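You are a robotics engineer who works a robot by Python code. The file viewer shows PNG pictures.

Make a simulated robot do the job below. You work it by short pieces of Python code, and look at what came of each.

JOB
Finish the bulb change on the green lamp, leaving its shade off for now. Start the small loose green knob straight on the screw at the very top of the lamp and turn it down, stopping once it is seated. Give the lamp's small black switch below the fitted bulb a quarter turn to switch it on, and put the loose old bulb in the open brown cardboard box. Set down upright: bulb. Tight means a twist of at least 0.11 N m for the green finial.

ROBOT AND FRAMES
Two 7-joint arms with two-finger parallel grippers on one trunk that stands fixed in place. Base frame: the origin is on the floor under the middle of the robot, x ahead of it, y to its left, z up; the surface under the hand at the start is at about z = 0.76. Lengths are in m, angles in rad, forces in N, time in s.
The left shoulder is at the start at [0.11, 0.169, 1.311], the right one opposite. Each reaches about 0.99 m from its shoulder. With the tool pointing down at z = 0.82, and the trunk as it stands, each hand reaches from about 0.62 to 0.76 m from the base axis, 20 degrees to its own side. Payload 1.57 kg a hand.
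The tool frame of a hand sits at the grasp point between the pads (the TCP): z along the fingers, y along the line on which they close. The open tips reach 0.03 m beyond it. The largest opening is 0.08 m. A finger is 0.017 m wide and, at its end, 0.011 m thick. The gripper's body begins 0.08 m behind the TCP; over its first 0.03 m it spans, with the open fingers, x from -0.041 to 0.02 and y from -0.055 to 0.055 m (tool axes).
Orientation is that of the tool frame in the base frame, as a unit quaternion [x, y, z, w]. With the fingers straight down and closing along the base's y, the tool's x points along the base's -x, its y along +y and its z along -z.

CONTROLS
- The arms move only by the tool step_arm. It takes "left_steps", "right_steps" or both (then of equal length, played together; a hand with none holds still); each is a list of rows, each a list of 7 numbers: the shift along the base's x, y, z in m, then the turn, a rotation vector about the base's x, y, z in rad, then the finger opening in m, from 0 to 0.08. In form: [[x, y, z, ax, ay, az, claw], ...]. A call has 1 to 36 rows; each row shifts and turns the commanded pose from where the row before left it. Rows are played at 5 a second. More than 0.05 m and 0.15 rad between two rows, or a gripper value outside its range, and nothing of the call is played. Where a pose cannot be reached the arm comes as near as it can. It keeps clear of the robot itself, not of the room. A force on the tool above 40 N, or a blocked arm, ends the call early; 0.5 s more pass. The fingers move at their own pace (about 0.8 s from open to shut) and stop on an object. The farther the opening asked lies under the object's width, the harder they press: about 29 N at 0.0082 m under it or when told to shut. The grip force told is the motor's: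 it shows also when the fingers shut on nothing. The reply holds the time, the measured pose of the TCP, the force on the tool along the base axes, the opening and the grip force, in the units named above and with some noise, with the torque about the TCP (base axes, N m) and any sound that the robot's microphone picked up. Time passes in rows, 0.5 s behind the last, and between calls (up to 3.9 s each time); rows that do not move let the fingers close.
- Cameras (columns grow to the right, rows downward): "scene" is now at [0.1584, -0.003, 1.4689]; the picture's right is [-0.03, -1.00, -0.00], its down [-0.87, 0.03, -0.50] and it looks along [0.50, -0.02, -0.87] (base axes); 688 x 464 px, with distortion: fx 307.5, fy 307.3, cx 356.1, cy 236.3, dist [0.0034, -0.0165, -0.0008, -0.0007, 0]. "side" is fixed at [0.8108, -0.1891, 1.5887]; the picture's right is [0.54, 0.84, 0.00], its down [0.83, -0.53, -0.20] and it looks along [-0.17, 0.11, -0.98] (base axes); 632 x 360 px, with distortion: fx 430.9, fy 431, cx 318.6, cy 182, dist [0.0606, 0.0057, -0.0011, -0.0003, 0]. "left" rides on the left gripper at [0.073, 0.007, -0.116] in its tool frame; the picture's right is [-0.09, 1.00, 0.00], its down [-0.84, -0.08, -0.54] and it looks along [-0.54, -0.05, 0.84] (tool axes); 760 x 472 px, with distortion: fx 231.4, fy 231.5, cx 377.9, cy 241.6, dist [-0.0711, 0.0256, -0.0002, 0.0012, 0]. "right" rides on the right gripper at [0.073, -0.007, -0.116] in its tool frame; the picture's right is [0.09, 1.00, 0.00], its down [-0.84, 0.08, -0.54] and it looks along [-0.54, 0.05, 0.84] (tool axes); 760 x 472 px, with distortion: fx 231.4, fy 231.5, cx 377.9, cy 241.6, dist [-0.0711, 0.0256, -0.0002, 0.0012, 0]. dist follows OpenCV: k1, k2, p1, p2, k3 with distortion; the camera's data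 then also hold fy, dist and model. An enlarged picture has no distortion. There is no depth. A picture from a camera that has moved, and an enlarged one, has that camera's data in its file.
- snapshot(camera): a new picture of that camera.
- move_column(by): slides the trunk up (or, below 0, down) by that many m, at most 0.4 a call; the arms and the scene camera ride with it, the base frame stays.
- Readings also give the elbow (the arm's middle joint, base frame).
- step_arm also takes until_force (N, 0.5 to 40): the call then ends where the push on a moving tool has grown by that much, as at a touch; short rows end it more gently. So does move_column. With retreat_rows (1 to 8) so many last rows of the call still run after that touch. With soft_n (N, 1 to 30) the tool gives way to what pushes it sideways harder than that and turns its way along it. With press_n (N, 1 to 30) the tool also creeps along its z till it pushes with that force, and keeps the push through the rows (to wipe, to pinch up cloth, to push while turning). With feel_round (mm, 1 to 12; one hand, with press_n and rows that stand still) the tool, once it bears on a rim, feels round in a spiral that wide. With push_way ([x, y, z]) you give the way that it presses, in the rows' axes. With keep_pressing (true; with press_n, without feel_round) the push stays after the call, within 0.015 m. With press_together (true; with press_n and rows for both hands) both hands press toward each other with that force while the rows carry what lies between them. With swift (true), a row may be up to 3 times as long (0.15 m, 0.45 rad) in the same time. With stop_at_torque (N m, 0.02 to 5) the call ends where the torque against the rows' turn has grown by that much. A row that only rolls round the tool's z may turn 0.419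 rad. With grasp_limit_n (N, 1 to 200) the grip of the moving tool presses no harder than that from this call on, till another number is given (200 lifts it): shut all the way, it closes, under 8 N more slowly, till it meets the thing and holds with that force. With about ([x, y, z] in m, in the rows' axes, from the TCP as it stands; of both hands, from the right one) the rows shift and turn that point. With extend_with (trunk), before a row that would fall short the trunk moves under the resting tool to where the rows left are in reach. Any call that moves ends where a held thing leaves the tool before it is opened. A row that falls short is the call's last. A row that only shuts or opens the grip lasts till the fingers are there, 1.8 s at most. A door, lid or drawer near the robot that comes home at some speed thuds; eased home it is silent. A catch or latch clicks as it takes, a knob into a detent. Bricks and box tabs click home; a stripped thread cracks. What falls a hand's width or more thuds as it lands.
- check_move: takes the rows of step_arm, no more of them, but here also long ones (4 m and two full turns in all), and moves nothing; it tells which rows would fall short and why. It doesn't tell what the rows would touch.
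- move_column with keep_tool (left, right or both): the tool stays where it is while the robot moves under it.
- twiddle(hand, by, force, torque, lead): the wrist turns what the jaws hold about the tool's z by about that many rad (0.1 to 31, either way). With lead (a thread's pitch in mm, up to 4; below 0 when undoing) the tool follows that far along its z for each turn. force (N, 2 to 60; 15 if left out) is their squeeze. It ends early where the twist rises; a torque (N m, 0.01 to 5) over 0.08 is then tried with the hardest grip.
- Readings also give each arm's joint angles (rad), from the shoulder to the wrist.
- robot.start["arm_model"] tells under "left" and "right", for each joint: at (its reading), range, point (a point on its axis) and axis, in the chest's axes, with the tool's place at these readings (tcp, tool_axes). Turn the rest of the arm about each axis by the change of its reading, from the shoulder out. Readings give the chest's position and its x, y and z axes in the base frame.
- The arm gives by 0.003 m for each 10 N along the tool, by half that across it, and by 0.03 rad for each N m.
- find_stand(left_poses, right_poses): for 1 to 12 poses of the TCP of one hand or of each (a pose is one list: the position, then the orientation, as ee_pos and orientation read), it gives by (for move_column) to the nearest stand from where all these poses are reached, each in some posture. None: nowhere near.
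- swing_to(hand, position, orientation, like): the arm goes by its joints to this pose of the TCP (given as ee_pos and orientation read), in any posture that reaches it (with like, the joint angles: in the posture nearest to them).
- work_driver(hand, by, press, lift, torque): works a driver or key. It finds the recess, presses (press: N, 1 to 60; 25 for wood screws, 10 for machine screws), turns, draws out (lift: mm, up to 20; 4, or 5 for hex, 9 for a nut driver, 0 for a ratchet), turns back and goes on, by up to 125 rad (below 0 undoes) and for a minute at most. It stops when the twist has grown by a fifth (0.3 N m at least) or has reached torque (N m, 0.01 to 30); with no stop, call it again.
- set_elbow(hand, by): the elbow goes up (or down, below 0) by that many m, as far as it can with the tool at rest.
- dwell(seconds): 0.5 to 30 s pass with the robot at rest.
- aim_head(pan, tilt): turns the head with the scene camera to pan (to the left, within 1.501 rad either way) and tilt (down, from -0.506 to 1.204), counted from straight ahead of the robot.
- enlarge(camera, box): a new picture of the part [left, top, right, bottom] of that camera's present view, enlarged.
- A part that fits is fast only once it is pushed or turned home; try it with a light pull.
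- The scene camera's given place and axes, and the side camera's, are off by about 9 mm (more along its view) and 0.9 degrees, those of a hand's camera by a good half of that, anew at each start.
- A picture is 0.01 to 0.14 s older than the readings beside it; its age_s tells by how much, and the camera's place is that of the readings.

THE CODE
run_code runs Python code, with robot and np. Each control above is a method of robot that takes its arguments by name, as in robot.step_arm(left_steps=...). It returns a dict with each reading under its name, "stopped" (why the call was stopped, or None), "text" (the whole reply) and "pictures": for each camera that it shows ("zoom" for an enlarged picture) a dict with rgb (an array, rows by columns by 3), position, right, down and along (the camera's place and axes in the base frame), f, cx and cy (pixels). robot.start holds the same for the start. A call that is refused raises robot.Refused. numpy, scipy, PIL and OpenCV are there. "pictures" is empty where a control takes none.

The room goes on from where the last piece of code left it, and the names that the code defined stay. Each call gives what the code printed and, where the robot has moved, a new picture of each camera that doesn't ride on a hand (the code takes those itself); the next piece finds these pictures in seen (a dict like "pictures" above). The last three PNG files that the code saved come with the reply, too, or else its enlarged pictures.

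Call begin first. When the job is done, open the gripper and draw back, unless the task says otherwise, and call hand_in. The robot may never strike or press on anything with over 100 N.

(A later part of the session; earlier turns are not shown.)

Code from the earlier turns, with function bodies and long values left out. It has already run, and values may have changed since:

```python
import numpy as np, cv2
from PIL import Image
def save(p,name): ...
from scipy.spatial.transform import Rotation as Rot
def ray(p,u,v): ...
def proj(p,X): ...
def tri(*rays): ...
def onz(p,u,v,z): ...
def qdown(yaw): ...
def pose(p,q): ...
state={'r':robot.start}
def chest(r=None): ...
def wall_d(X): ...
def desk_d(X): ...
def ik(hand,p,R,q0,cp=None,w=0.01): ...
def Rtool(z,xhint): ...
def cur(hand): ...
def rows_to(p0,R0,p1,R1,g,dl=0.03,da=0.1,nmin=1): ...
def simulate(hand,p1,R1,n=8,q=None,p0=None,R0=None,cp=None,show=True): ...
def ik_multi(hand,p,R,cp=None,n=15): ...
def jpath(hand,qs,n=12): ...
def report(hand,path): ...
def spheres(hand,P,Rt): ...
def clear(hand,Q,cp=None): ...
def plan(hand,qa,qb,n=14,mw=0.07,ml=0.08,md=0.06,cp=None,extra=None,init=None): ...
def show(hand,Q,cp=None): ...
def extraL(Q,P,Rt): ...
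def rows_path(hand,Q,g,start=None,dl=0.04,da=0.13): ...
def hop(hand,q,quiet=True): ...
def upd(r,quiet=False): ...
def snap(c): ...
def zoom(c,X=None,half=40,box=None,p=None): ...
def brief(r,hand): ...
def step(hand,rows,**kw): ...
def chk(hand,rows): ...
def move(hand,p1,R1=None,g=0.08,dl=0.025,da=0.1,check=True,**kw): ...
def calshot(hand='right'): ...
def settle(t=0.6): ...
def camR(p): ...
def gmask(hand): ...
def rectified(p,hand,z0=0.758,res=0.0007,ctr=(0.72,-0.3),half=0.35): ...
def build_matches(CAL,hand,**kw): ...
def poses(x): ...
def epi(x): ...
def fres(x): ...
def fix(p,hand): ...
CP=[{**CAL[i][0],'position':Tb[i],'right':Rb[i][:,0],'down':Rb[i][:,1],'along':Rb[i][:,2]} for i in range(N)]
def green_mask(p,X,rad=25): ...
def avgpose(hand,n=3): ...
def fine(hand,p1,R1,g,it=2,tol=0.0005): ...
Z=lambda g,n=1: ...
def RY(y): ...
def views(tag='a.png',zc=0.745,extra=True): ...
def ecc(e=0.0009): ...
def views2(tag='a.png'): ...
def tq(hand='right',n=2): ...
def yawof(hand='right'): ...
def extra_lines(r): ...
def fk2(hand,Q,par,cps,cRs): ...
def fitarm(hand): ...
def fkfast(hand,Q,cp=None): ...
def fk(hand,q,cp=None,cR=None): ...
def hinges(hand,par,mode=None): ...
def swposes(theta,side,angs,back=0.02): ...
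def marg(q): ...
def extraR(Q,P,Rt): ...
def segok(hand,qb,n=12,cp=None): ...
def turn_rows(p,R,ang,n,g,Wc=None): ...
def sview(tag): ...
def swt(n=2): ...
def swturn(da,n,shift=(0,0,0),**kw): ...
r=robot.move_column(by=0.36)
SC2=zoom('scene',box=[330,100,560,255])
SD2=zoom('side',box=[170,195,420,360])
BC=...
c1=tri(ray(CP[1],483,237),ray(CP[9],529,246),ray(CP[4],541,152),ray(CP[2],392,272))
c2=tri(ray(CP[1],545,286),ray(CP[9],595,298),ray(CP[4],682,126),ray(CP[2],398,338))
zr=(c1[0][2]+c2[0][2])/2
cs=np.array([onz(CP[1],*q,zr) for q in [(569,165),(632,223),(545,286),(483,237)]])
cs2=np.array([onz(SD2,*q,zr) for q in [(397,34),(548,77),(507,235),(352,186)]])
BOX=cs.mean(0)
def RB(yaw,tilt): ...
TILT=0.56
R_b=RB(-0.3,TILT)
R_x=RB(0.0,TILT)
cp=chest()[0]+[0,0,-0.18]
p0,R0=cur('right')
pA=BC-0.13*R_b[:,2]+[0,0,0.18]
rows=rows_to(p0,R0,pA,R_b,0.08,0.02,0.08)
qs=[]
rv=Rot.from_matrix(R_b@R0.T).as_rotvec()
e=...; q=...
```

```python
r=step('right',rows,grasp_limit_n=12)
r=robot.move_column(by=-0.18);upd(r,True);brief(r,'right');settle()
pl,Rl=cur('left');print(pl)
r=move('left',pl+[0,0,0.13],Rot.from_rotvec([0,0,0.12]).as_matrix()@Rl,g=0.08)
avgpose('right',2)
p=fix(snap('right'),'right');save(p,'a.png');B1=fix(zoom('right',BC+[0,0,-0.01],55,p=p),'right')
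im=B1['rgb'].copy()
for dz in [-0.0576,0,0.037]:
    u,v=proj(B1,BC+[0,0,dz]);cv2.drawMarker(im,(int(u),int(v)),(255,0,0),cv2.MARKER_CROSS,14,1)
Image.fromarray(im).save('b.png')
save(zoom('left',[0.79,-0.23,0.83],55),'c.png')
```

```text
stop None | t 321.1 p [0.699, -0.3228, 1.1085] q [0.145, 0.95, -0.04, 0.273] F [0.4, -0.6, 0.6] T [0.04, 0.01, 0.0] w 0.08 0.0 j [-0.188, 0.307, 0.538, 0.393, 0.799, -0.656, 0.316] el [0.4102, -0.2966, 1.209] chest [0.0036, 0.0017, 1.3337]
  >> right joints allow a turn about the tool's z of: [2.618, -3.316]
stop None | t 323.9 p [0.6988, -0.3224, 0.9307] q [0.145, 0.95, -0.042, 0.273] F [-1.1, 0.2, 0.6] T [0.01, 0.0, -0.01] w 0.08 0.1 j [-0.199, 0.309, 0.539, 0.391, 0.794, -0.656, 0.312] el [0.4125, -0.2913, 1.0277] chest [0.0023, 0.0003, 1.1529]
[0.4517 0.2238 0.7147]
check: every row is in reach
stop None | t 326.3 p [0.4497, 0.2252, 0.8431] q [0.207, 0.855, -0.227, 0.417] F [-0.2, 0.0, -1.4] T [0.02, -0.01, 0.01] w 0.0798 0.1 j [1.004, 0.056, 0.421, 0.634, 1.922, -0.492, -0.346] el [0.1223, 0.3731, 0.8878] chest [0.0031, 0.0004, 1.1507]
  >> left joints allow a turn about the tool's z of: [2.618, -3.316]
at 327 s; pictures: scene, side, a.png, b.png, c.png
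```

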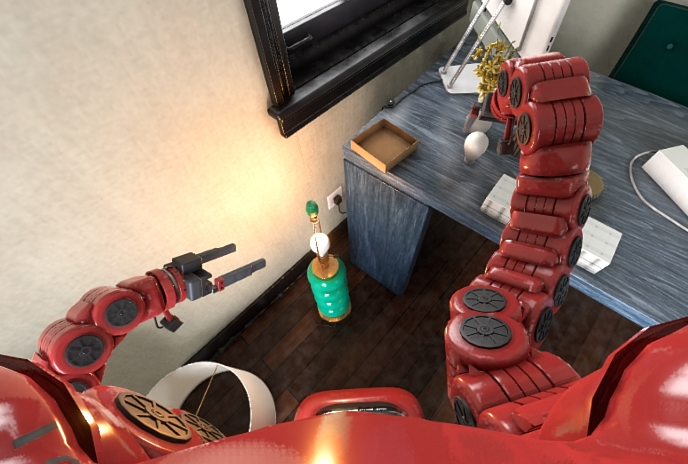

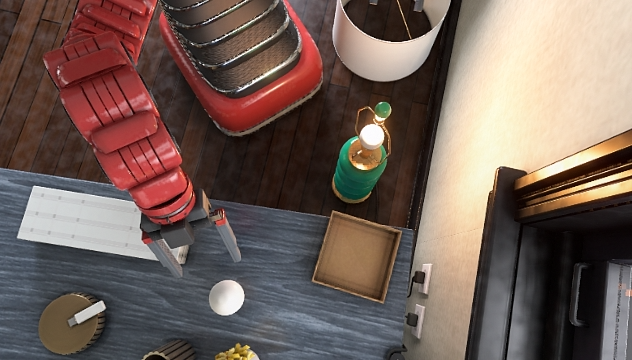

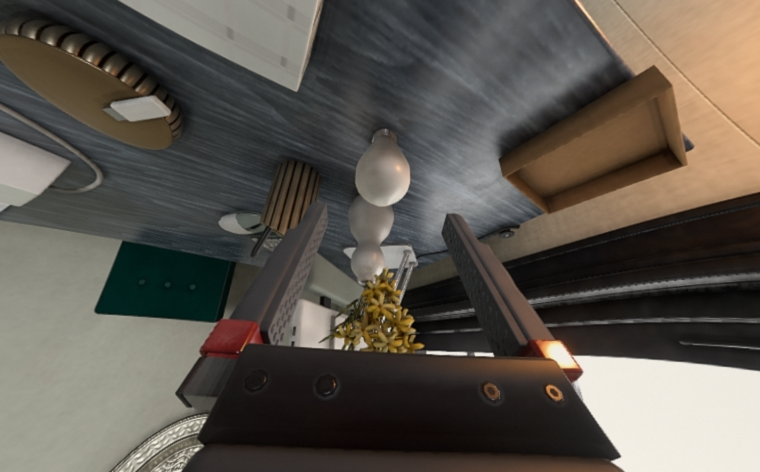

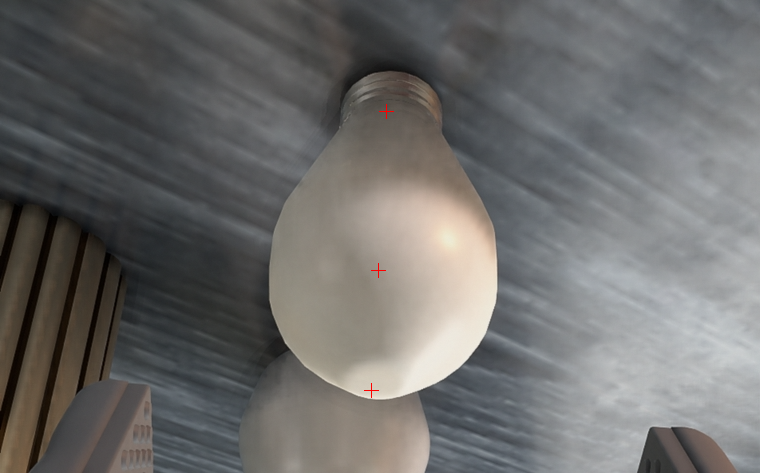

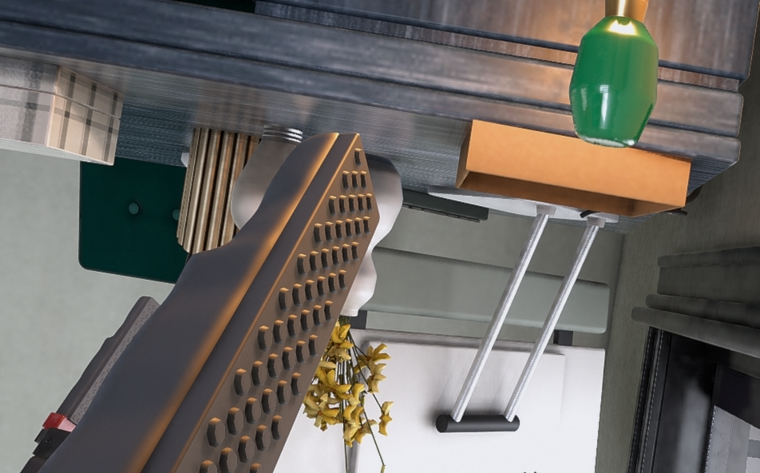

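```python
pl,Rl=cur('left')
r=move('left',pl+[0,0,0.0],Rot.from_rotvec([0,0,-0.2]).as_matrix()@Rl,g=0.08)
BG=np.array([BC[0],BC[1],0.8175])+0.0007*R_b[:,1]
r=move('right',BG-0.06*R_b[:,2],R_b,g=0.08,dl=0.015)
print(avgpose('right',2)[0]-(BG-0.06*R_b[:,2]))
r=move('right',BG,R_b,g=0.08,dl=0.008,until_force=2.5)
print(avgpose('right',2)[0]-BG)
def bview(tag,X):
    p,R=cur('right')
    a=fix(zoom('right',box=[258,150,518,311]),'right');im=a['rgb'].copy()
    for Y,col in [(X,(255,0,0)),(p,(0,255,0))]:
        u,v=proj(a,Y);cv2.drawMarker(im,(int(u),int(v)),col,cv2.MARKER_CROSS,12,1)
    b=zoom('left',X,39);c=zoom('scene',X,39);d=zoom('side',X,45)
    out=np.zeros((473+460,1520,3),np.uint8)
    for x,(i,j) in zip([im,b['rgb'][::-1,::-1],c['rgb'],d['rgb']],[(0,0),(0,760),(473,0),(473,760)]):
        x=x[:473 if i==0 else 460];out[i:i+x.shape[0],j:j+x.shape[1]]=x
    Image.fromarray(out).save(tag);return a,b,c,d
BV=bview('a.png',BC)
```

```text
check: every row is in reach
stop None | t 328.3 p [0.4502, 0.2249, 0.8435] q [0.293, 0.83, -0.267, 0.392] F [0.3, 0.2, 1.0] T [0.0, 0.0, -0.02] w 0.0798 0.0 j [0.887, 0.086, 0.372, 0.576, 1.955, -0.564, -0.517] el [0.1581, 0.3918, 0.8808] chest [0.0031, 0.0005, 1.1504]
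  >> left joints allow a turn about the tool's z of: [2.443, -3.665]
check: every row is in reach
stop None | t 329.9 p [0.7372, -0.3366, 0.869] q [0.145, 0.95, -0.043, 0.272] F [-0.3, -0.2, -0.6] T [0.01, -0.03, -0.02] w 0.08 0.0 j [-0.288, 0.311, 0.497, 0.305, 0.602, -0.572, 0.157] el [0.4324, -0.2723, 0.9998] chest [0.0032, 0.0005, 1.1504]
  >> right joints allow a turn about the tool's z of: [2.967, -3.142]
[-0.     -0.0031  0.0007]
check: every row is in reach
stop None | t 333.9 p [0.7659, -0.3405, 0.8167] q [0.141, 0.95, -0.039, 0.276] F [-0.5, -0.2, -0.4] T [-0.01, 0.0, -0.01] w 0.08 0.2 j [-0.314, 0.333, 0.438, 0.225, 0.461, -0.487, 0.042] el [0.4541, -0.2521, 0.9775] chest [0.0032, 0.0005, 1.1504]
  >> right joints allow a turn about the tool's z of: [3.316, -2.967]
[-0.0015  0.0023 -0.0006]
at 335 s; pictures: scene, side, a.png
```

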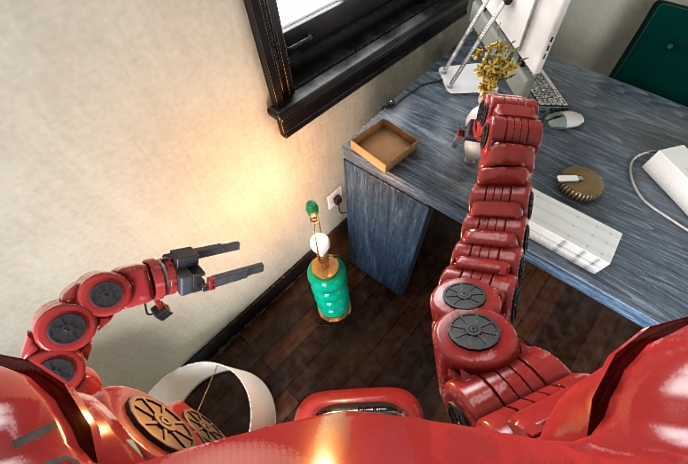

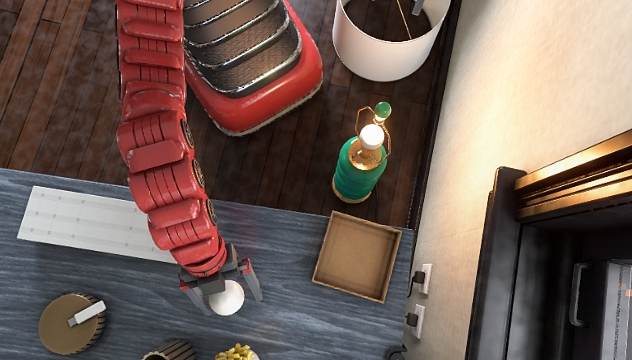

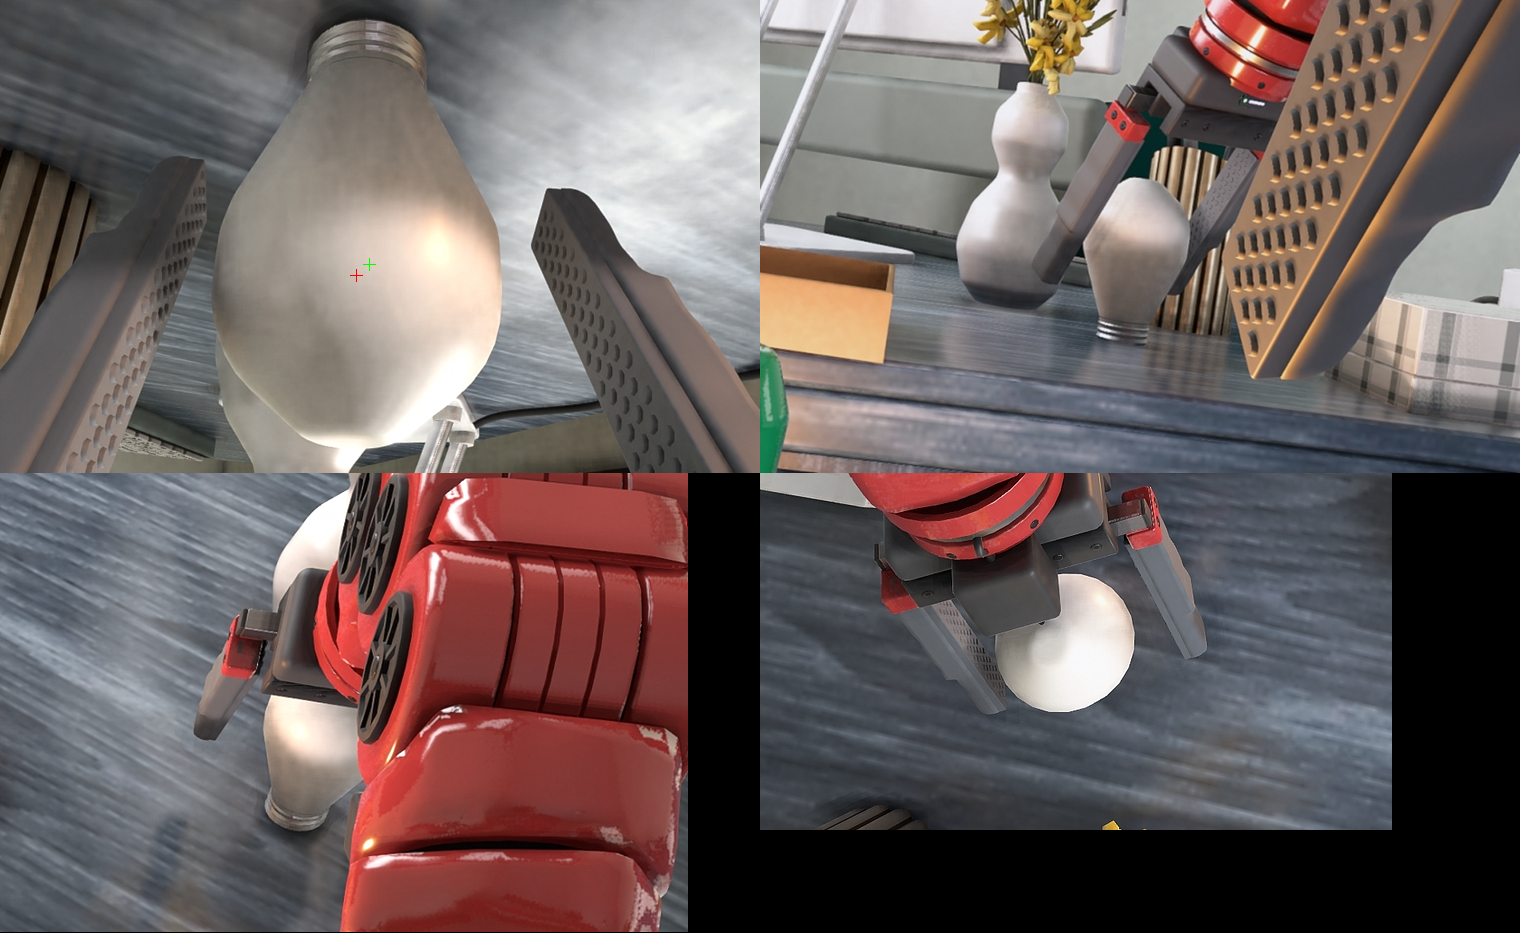

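```python
d=-0.0026*R_b[:,1]+np.array([0.0015,-0.0005,0.0008])
r=step('right',[[*map(float,d),0,0,0,0.074]]+Z(0.070,2))
print(avgpose('right',2)[0]-BG)
T0,F0=tq(n=4);print(T0,F0)
BV=bview('a.png',BC)
```

```text
stop None | t 335.9 p [0.7665, -0.3432, 0.8191] q [0.141, 0.95, -0.04, 0.275] F [0.9, 0.5, -0.3] T [-0.03, 0.02, -0.01] w 0.0698 0.2 j [-0.311, 0.339, 0.436, 0.22, 0.452, -0.487, 0.026] el [0.4536, -0.257, 0.9832] chest [0.0033, 0.0005, 1.1504]
  >> right joints allow a turn about the tool's z of: [3.316, -2.967]
[-0.001  -0.0001  0.0016]
[0.01   0.0025 0.0075] [ 0.125 -0.125  0.075]
at 339 s; pictures: scene, side, a.png
```

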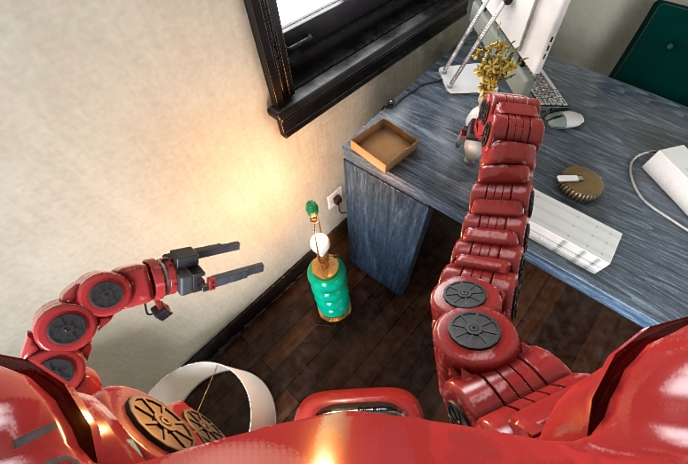

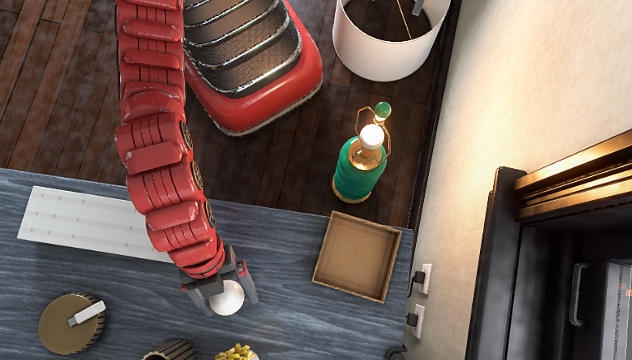

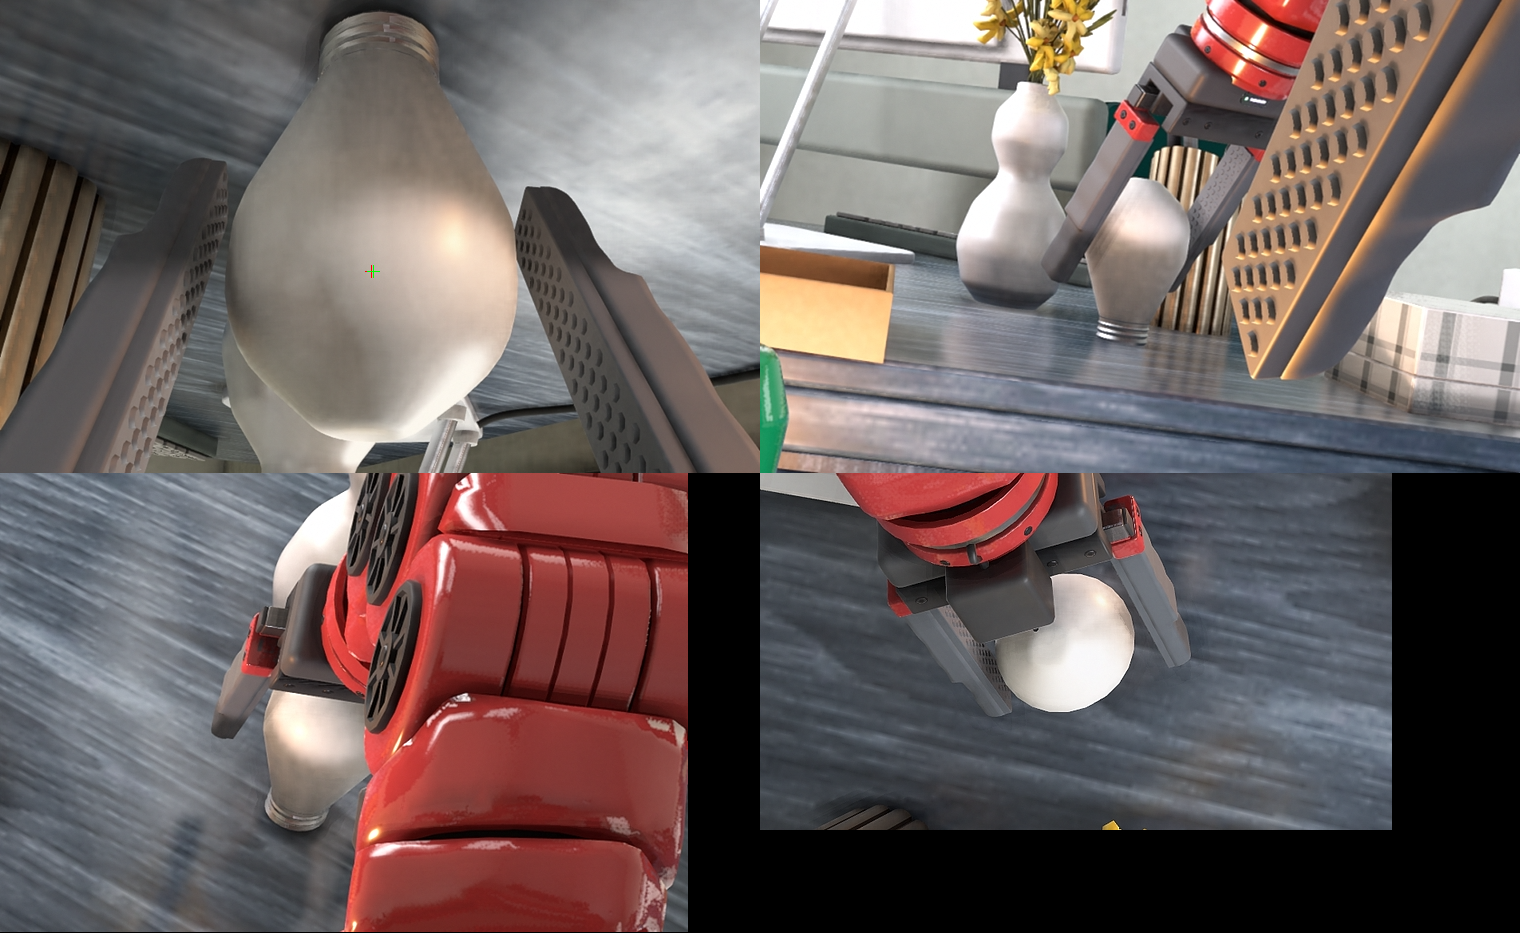

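```python
r=step('right',Z(0.066)+Z(0.062)+Z(0.058)+Z(0.054)+Z(0.045,5),grasp_limit_n=7)
PB,RBm=avgpose('right',3);print(PB,tq())
BV0=bview('a.png',BC)
```

```text
stop None | t 341.1 p [0.7661, -0.3427, 0.8195] q [0.141, 0.95, -0.04, 0.276] F [-0.9, 0.3, 0.9] T [0.03, 0.03, -0.01] w 0.0571 5.7 j [-0.309, 0.335, 0.438, 0.222, 0.459, -0.487, 0.033] el [0.4536, -0.2559, 0.9813] chest [0.0031, 0.0007, 1.1504]
  >> right joints allow a turn about the tool's z of: [3.316, -2.967]
[ 0.7661 -0.3427  0.8195] (array([ 0.025, -0.015,  0.01 ]), array([-0.35,  0.45,  1.15]))
at 344 s; pictures: scene, side, a.png
```

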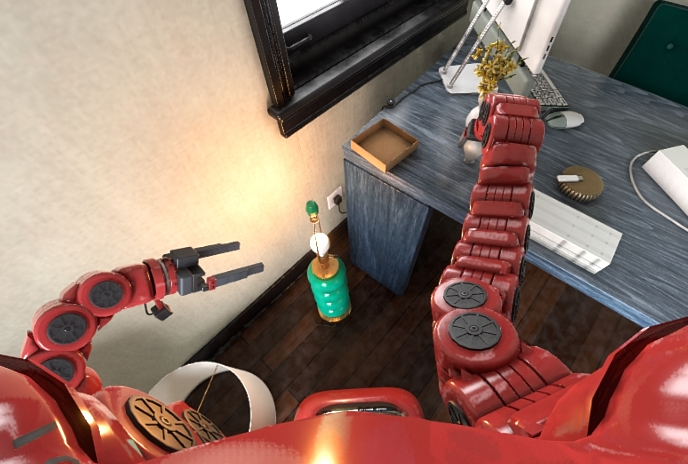

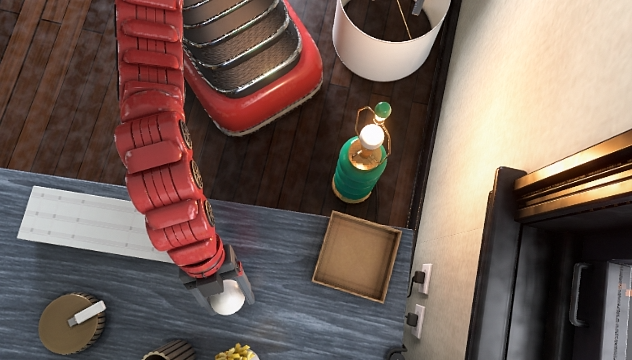

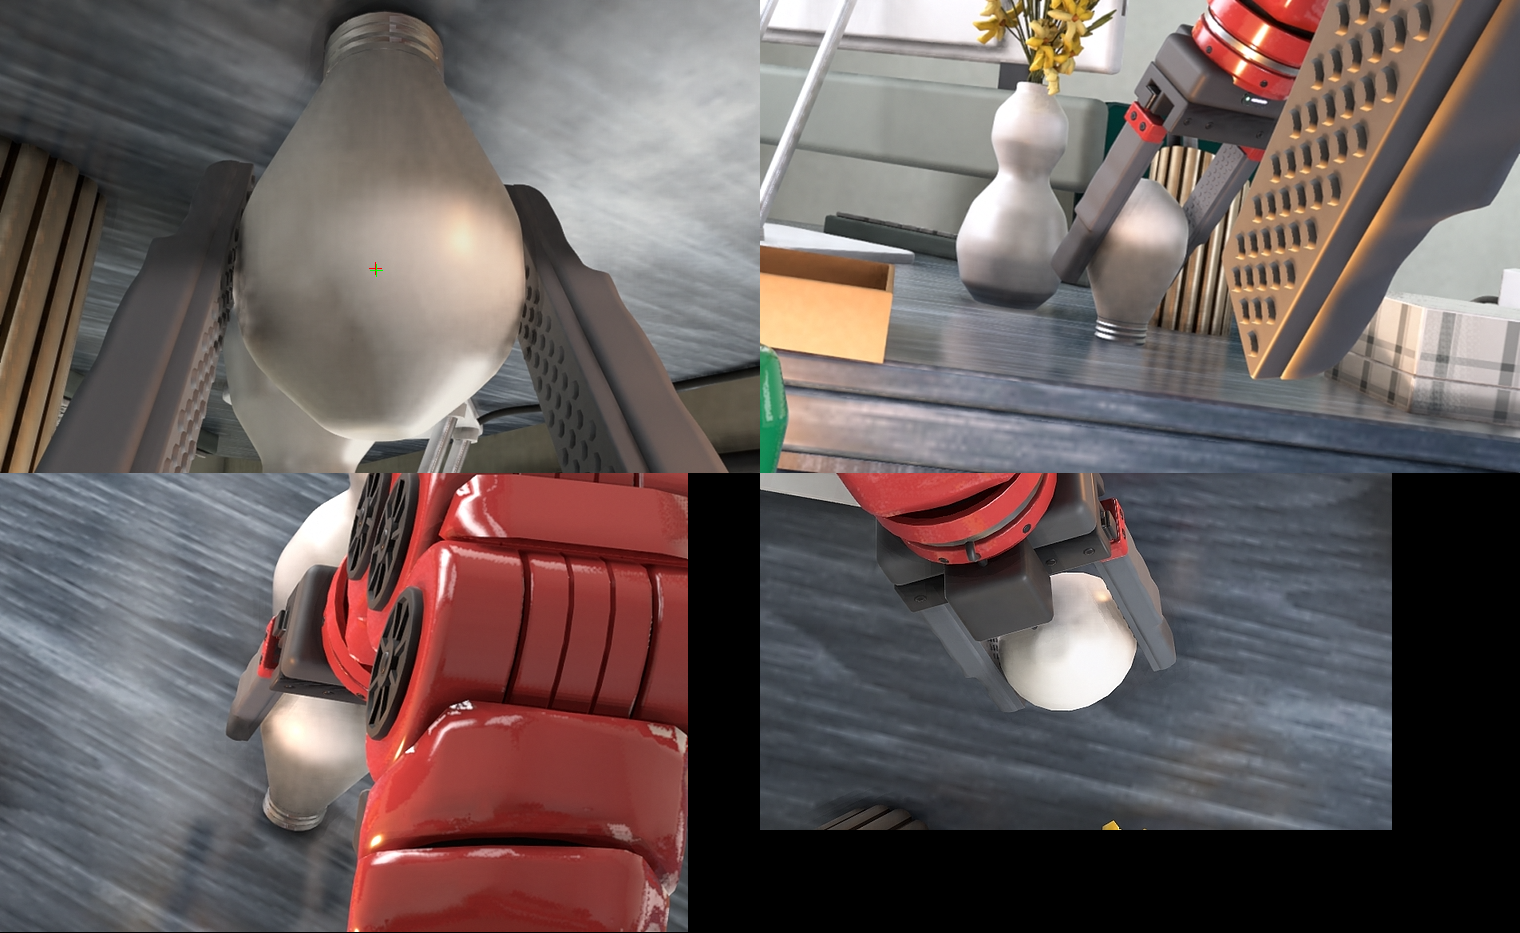

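```python
rows=[[0,0,0.004,0,0,0,0.045]]*3+[[-0.004,0.002,0.008,0,0,0,0.045]]*7
r=step('right',rows)
p,R=avgpose('right',3);print(p,tq(n=3))
BV1=bview('a.png',p)
```

```text
stop None | t 346.0 p [0.7394, -0.3277, 0.8839] q [0.142, 0.949, -0.041, 0.278] F [-0.4, -1.1, -0.1] T [0.01, -0.01, 0.02] w 0.0571 5.4 j [-0.279, 0.318, 0.49, 0.314, 0.592, -0.585, 0.166] el [0.437, -0.2698, 1.0072] chest [0.0031, 0.0005, 1.1504]
  >> right joints allow a turn about the tool's z of: [2.967, -3.142]
[ 0.7396 -0.3272  0.8837] (array([-0.01  , -0.0033,  0.    ]), array([-0.3   , -0.4333, -0.6667]))
at 349 s; pictures: scene, side, a.png
```

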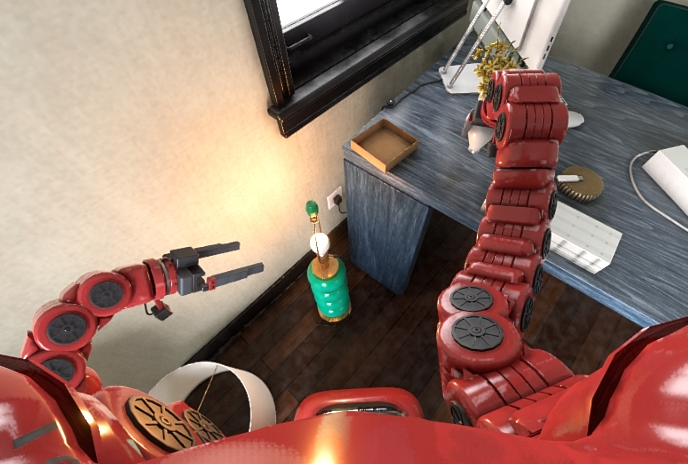

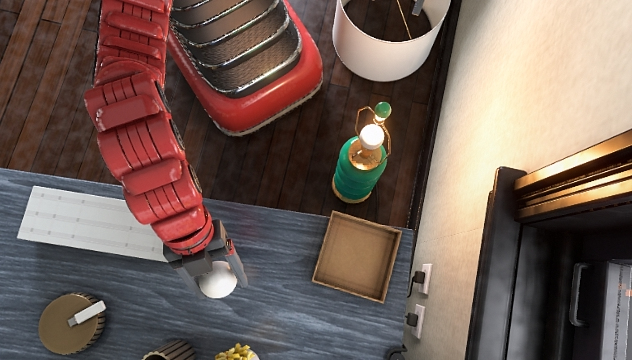

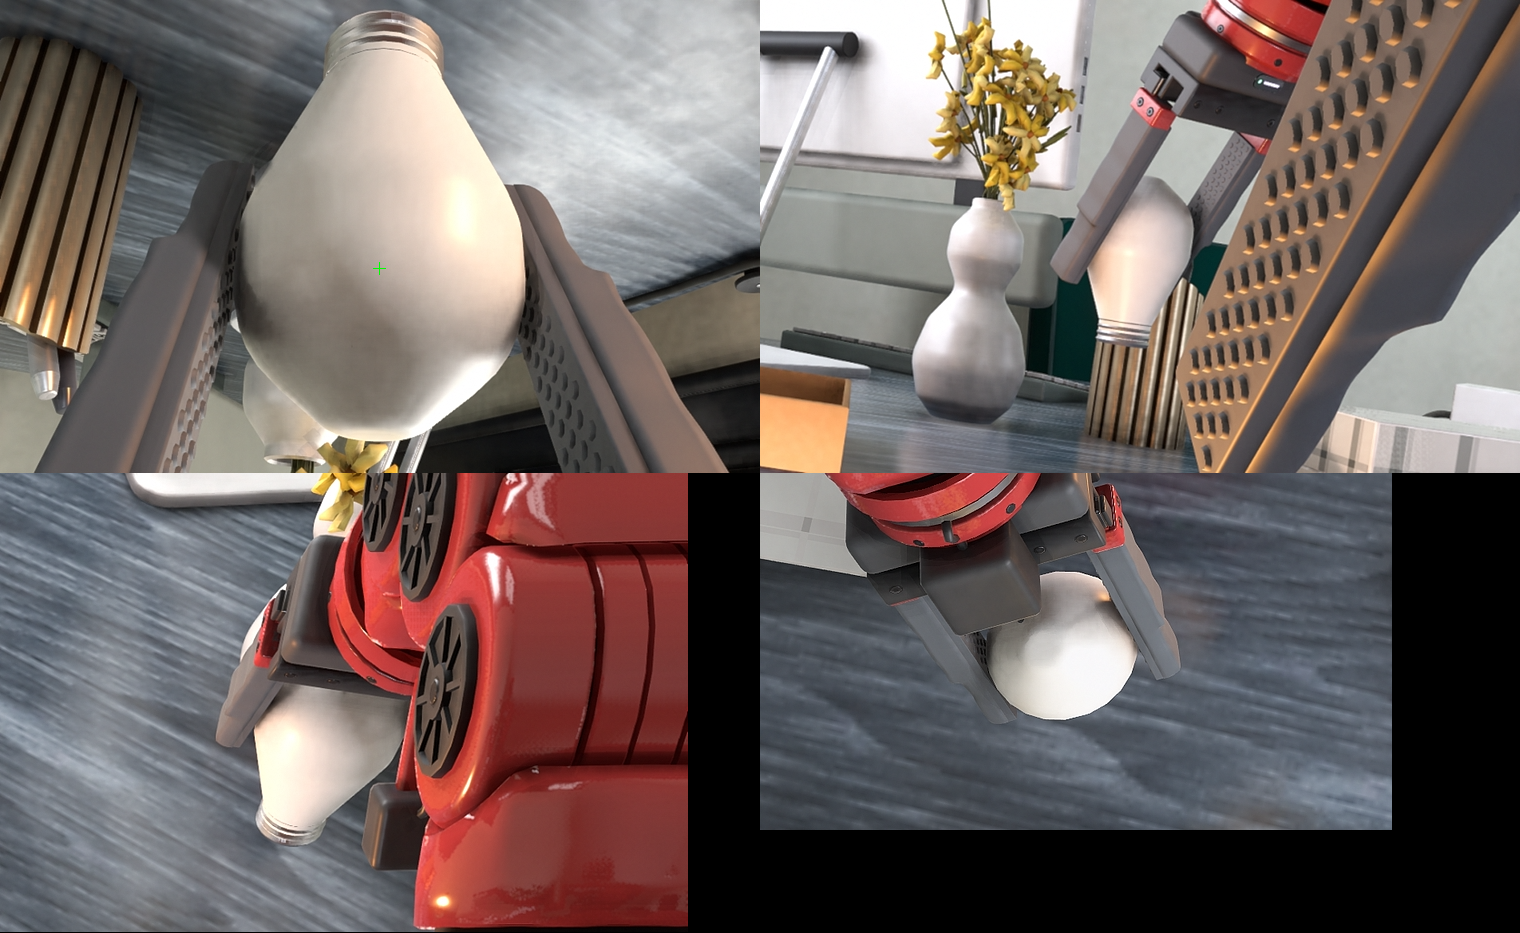

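```python
RX=Rot.from_euler('z',0.3).as_matrix()@RBm
Rmid=Rot.from_euler('z',0.15).as_matrix()@RBm
p0,R0=cur('right');pm=np.array([0.755,-0.22,0.888]);pe=np.array([0.827,-0.111,0.885])
rows=rows_to(p0,R0,pm,Rmid,0.045,0.014)+rows_to(pm,Rmid,pe,RX,0.045,0.014)
if chk('right',rows+rows_to(pe,RX,pe+[0,0,-0.07],RX,0.045)): r=step('right',rows)
pl,Rl=cur('left')
r=move('left',pl+[0,0,0.03],Rot.from_rotvec([0,0,0.15]).as_matrix()@Rl,g=0.08)
p,R=avgpose('right',3);print(p,Rot.from_matrix(R@RX.T).as_rotvec())
BV2=bview('a.png',p+[0,0,-0.04])
save(snap('right'),'b.png')
```

```text
check: every row is in reach
stop None | t 353.1 p [0.8243, -0.1125, 0.8861] q [0.0, 0.961, 0.001, 0.275] F [-0.3, -0.3, 0.3] T [-0.01, -0.01, -0.02] w 0.0571 5.6 j [-0.532, 0.45, 0.312, 0.155, 0.155, -0.483, -0.019] el [0.4993, -0.1065, 1.0541] chest [0.0034, 0.0011, 1.1522]
  >> right joints allow a turn about the tool's z of: [3.142, -3.316]
check: every row is in reach
stop None | t 354.6 p [0.4499, 0.2228, 0.8737] q [0.229, 0.85, -0.237, 0.41] F [-0.3, -0.4, 0.2] T [-0.06, 0.0, 0.01] w 0.0798 0.0 j [0.991, 0.093, 0.401, 0.632, 1.988, -0.515, -0.279] el [0.1408, 0.3939, 0.9039] chest [0.0033, 0.001, 1.1522]
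  >> left joints allow a turn about the tool's z of: [2.618, -3.316]
[ 0.8258 -0.1125  0.8865] [-0.0005  0.0059 -0.0034]
at 356 s; pictures: scene, side, a.png, b.png
```

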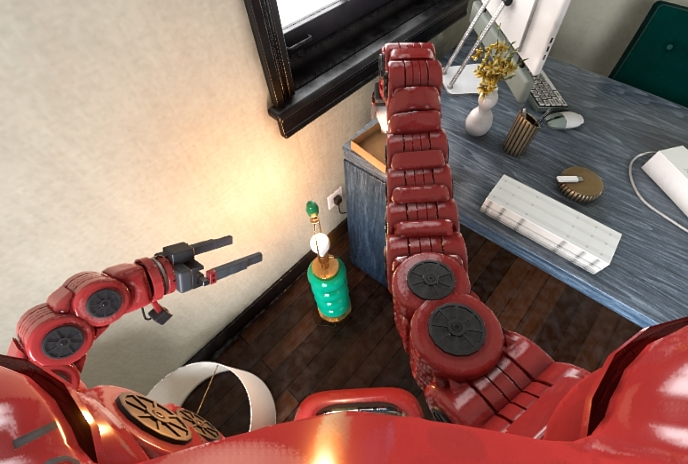

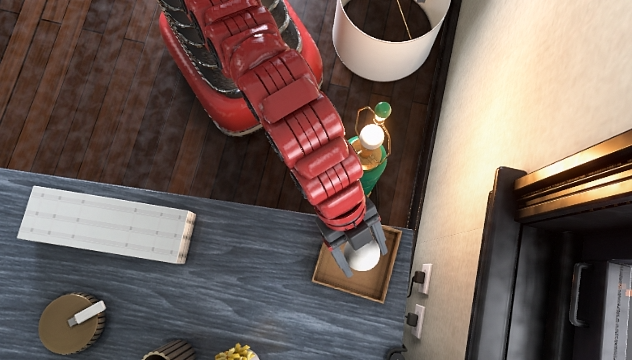

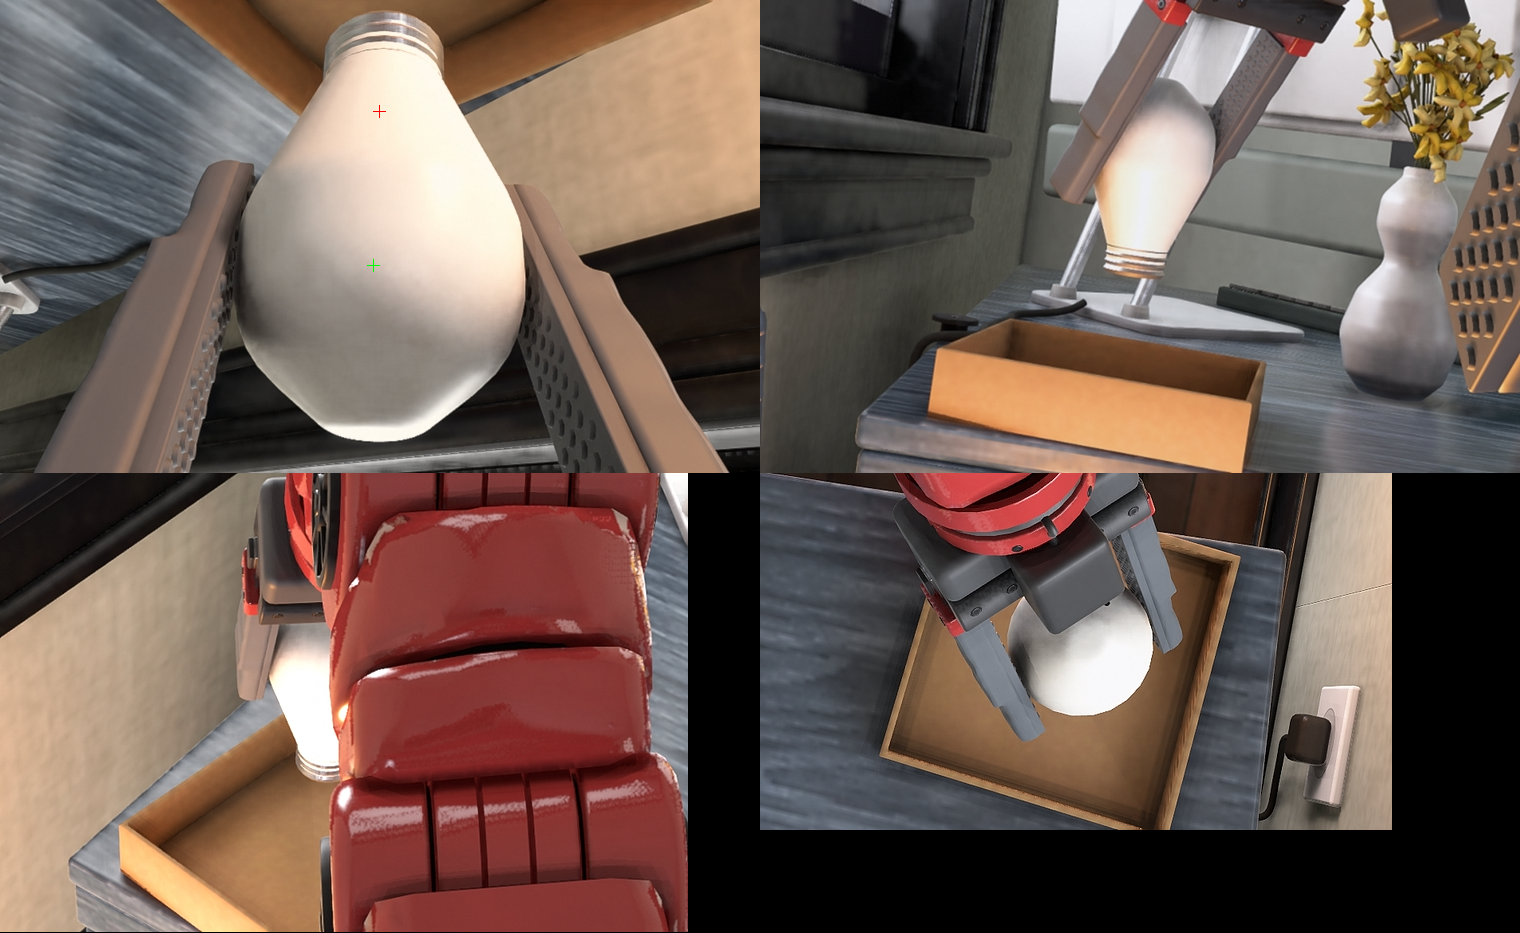

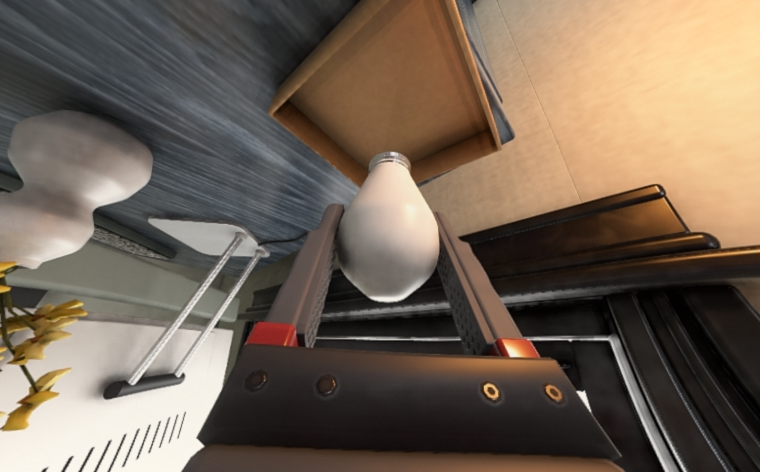

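```python
r=move('right',[0.827,-0.111,0.833],RX,g=0.045,dl=0.006,until_force=3)
print(avgpose('right',2)[0]);T0,F0=tq(n=4);print(T0,F0)
r=step('right',[[0,0,-0.0006,0,0,0,0.045]]*25,until_force=2.0)
p,R=avgpose('right',3);print(p,Rot.from_matrix(R@RX.T).as_rotvec(),tq(n=3))
BV3=bview('a.png',p+[0,0,-0.02])
save(zoom('right',box=[330,125,450,200]),'b.png')
```

```text
check: every row is in reach
stop None | t 358.9 p [0.8282, -0.1097, 0.8353] q [-0.005, 0.96, 0.002, 0.28] F [0.6, -0.8, -0.1] T [-0.01, -0.01, 0.0] w 0.0571 5.5 j [-0.52, 0.422, 0.3, 0.145, 0.187, -0.438, -0.01] el [0.498, -0.1103, 1.0203] chest [0.0032, 0.001, 1.1522]
  >> right joints allow a turn about the tool's z of: [3.142, -3.316]
[ 0.8284 -0.11    0.8352]
[ 0.0025  0.0025 -0.005 ] [0.225 0.2   0.275]
stop stopped in row 22 (right hand): the force on the tool changed by as much as was asked; the commanded pose now lies on the row's line, as far along as the tool got | t 366.9 p [0.8273, -0.1108, 0.8227] q [-0.005, 0.96, 0.003, 0.28] F [-0.3, -0.5, 1.3] T [0.07, 0.04, -0.02] w 0.0571 5.2 j [-0.515, 0.415, 0.297, 0.141, 0.194, -0.429, -0.009] el [0.4938, -0.1172, 1.0129] chest [0.0031, 0.0011, 1.1522]
  >> right joints allow a turn about the tool's z of: [3.142, -3.316]
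  >> stopped in row 22 (right hand): the force on the tool changed by as much as was asked; the commanded pose now lies on the row's line, as far along as the tool got
[ 0.8273 -0.1109  0.8227] [ 0.0011 -0.0024  0.0054] (array([ 0.0133,  0.0367, -0.0133]), array([0.    , 0.0333, 0.8333]))
at 370 s; pictures: scene, side, a.png, b.png
```

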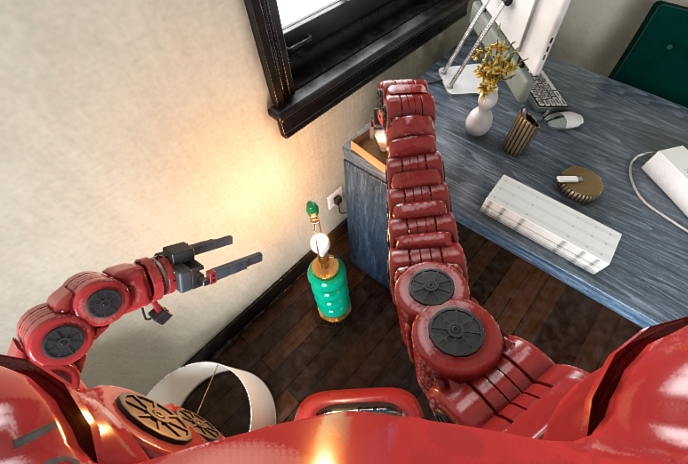

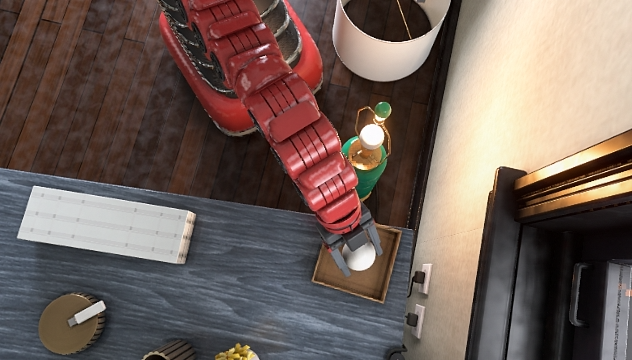

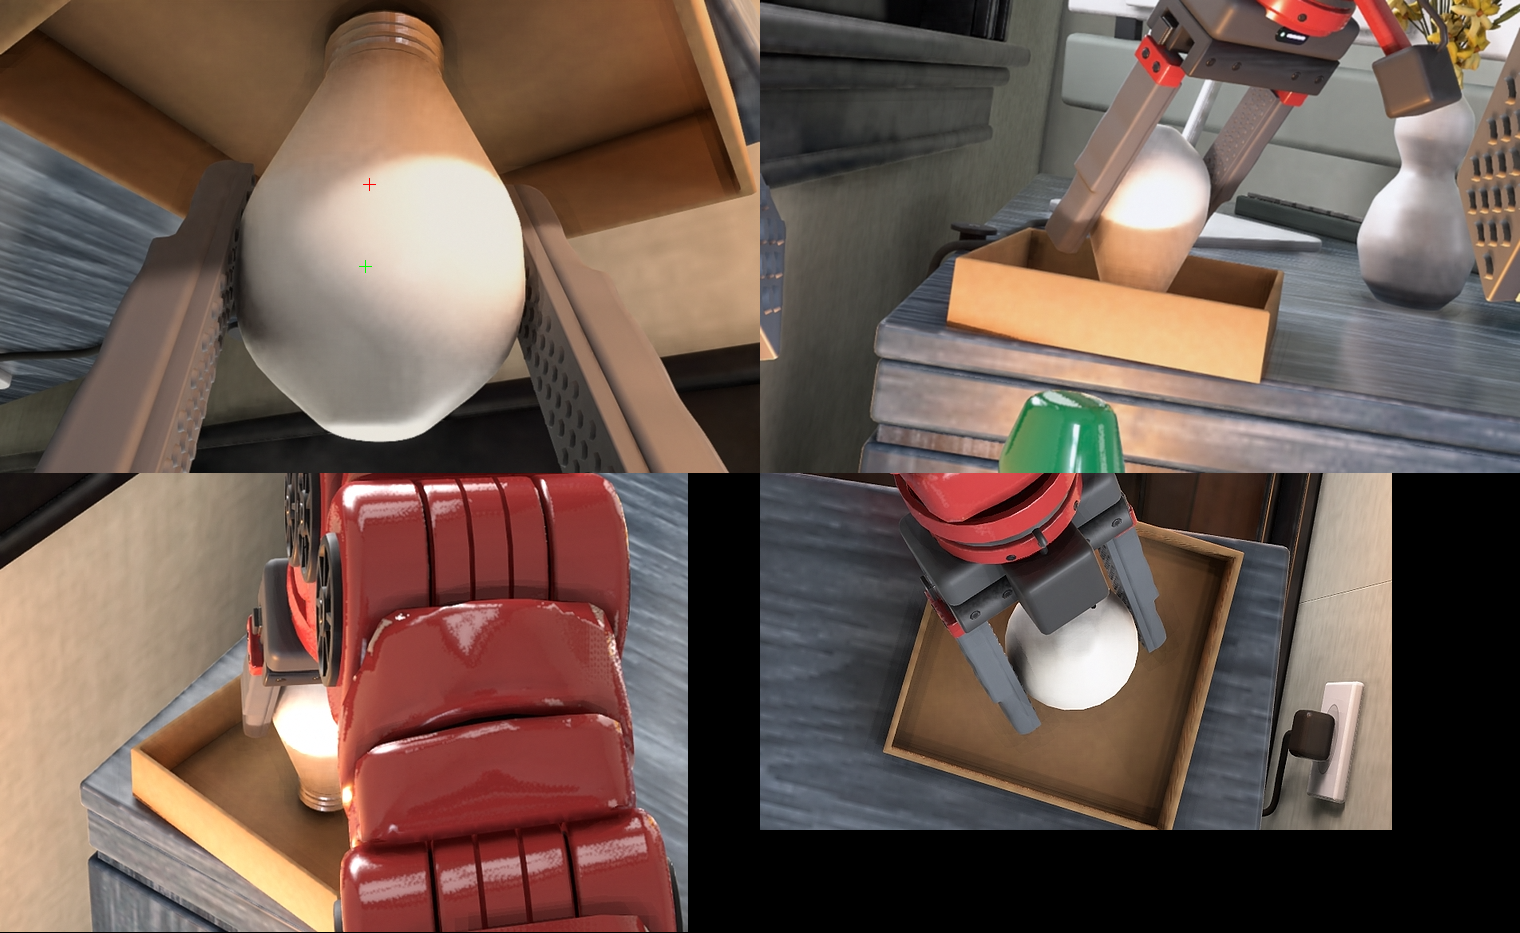

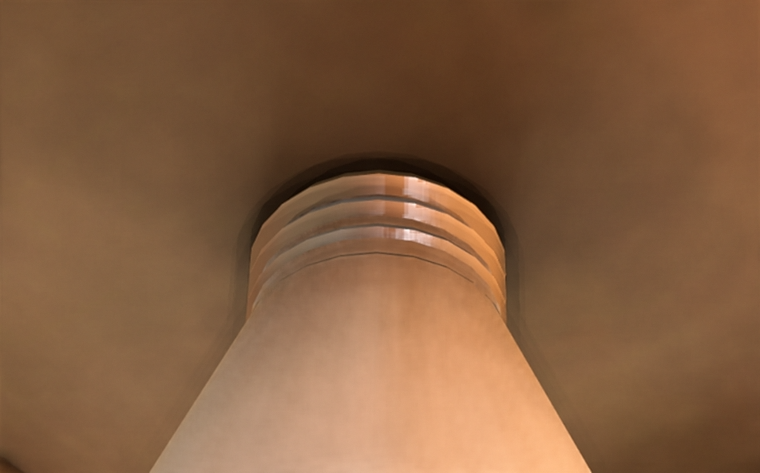

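```python
r=step('right',Z(0.056,2)+Z(0.060,3)+Z(0.064,3))
settle(1.0)
a1=zoom('right',box=[258,150,518,311])
r=step('right',Z(0.069,2)+Z(0.074,2)+Z(0.078,2))
p,R=avgpose('right',3)
BV4=bview('a.png',p+[0,0,-0.02])
```

```text
stop None | t 373.5 p [0.8276, -0.1107, 0.8227] q [-0.005, 0.96, 0.002, 0.28] F [-0.1, -0.2, 0.5] T [0.01, 0.01, -0.02] w 0.0649 0.2 j [-0.513, 0.417, 0.295, 0.14, 0.192, -0.428, -0.012] el [0.4961, -0.1155, 1.0117] chest [0.0032, 0.001, 1.1522]
  >> right joints allow a turn about the tool's z of: [3.142, -3.316]
stop None | t 376.2 p [0.8275, -0.1109, 0.8226] q [-0.005, 0.96, 0.005, 0.281] F [0.7, 0.1, -0.9] T [-0.02, 0.0, -0.01] w 0.0779 0.0 j [-0.511, 0.414, 0.297, 0.143, 0.202, -0.429, -0.01] el [0.4921, -0.1182, 1.0118] chest [0.0032, 0.001, 1.1522]
  >> right joints allow a turn about the tool's z of: [3.142, -3.316]
at 378 s; pictures: scene, side, a.png
```

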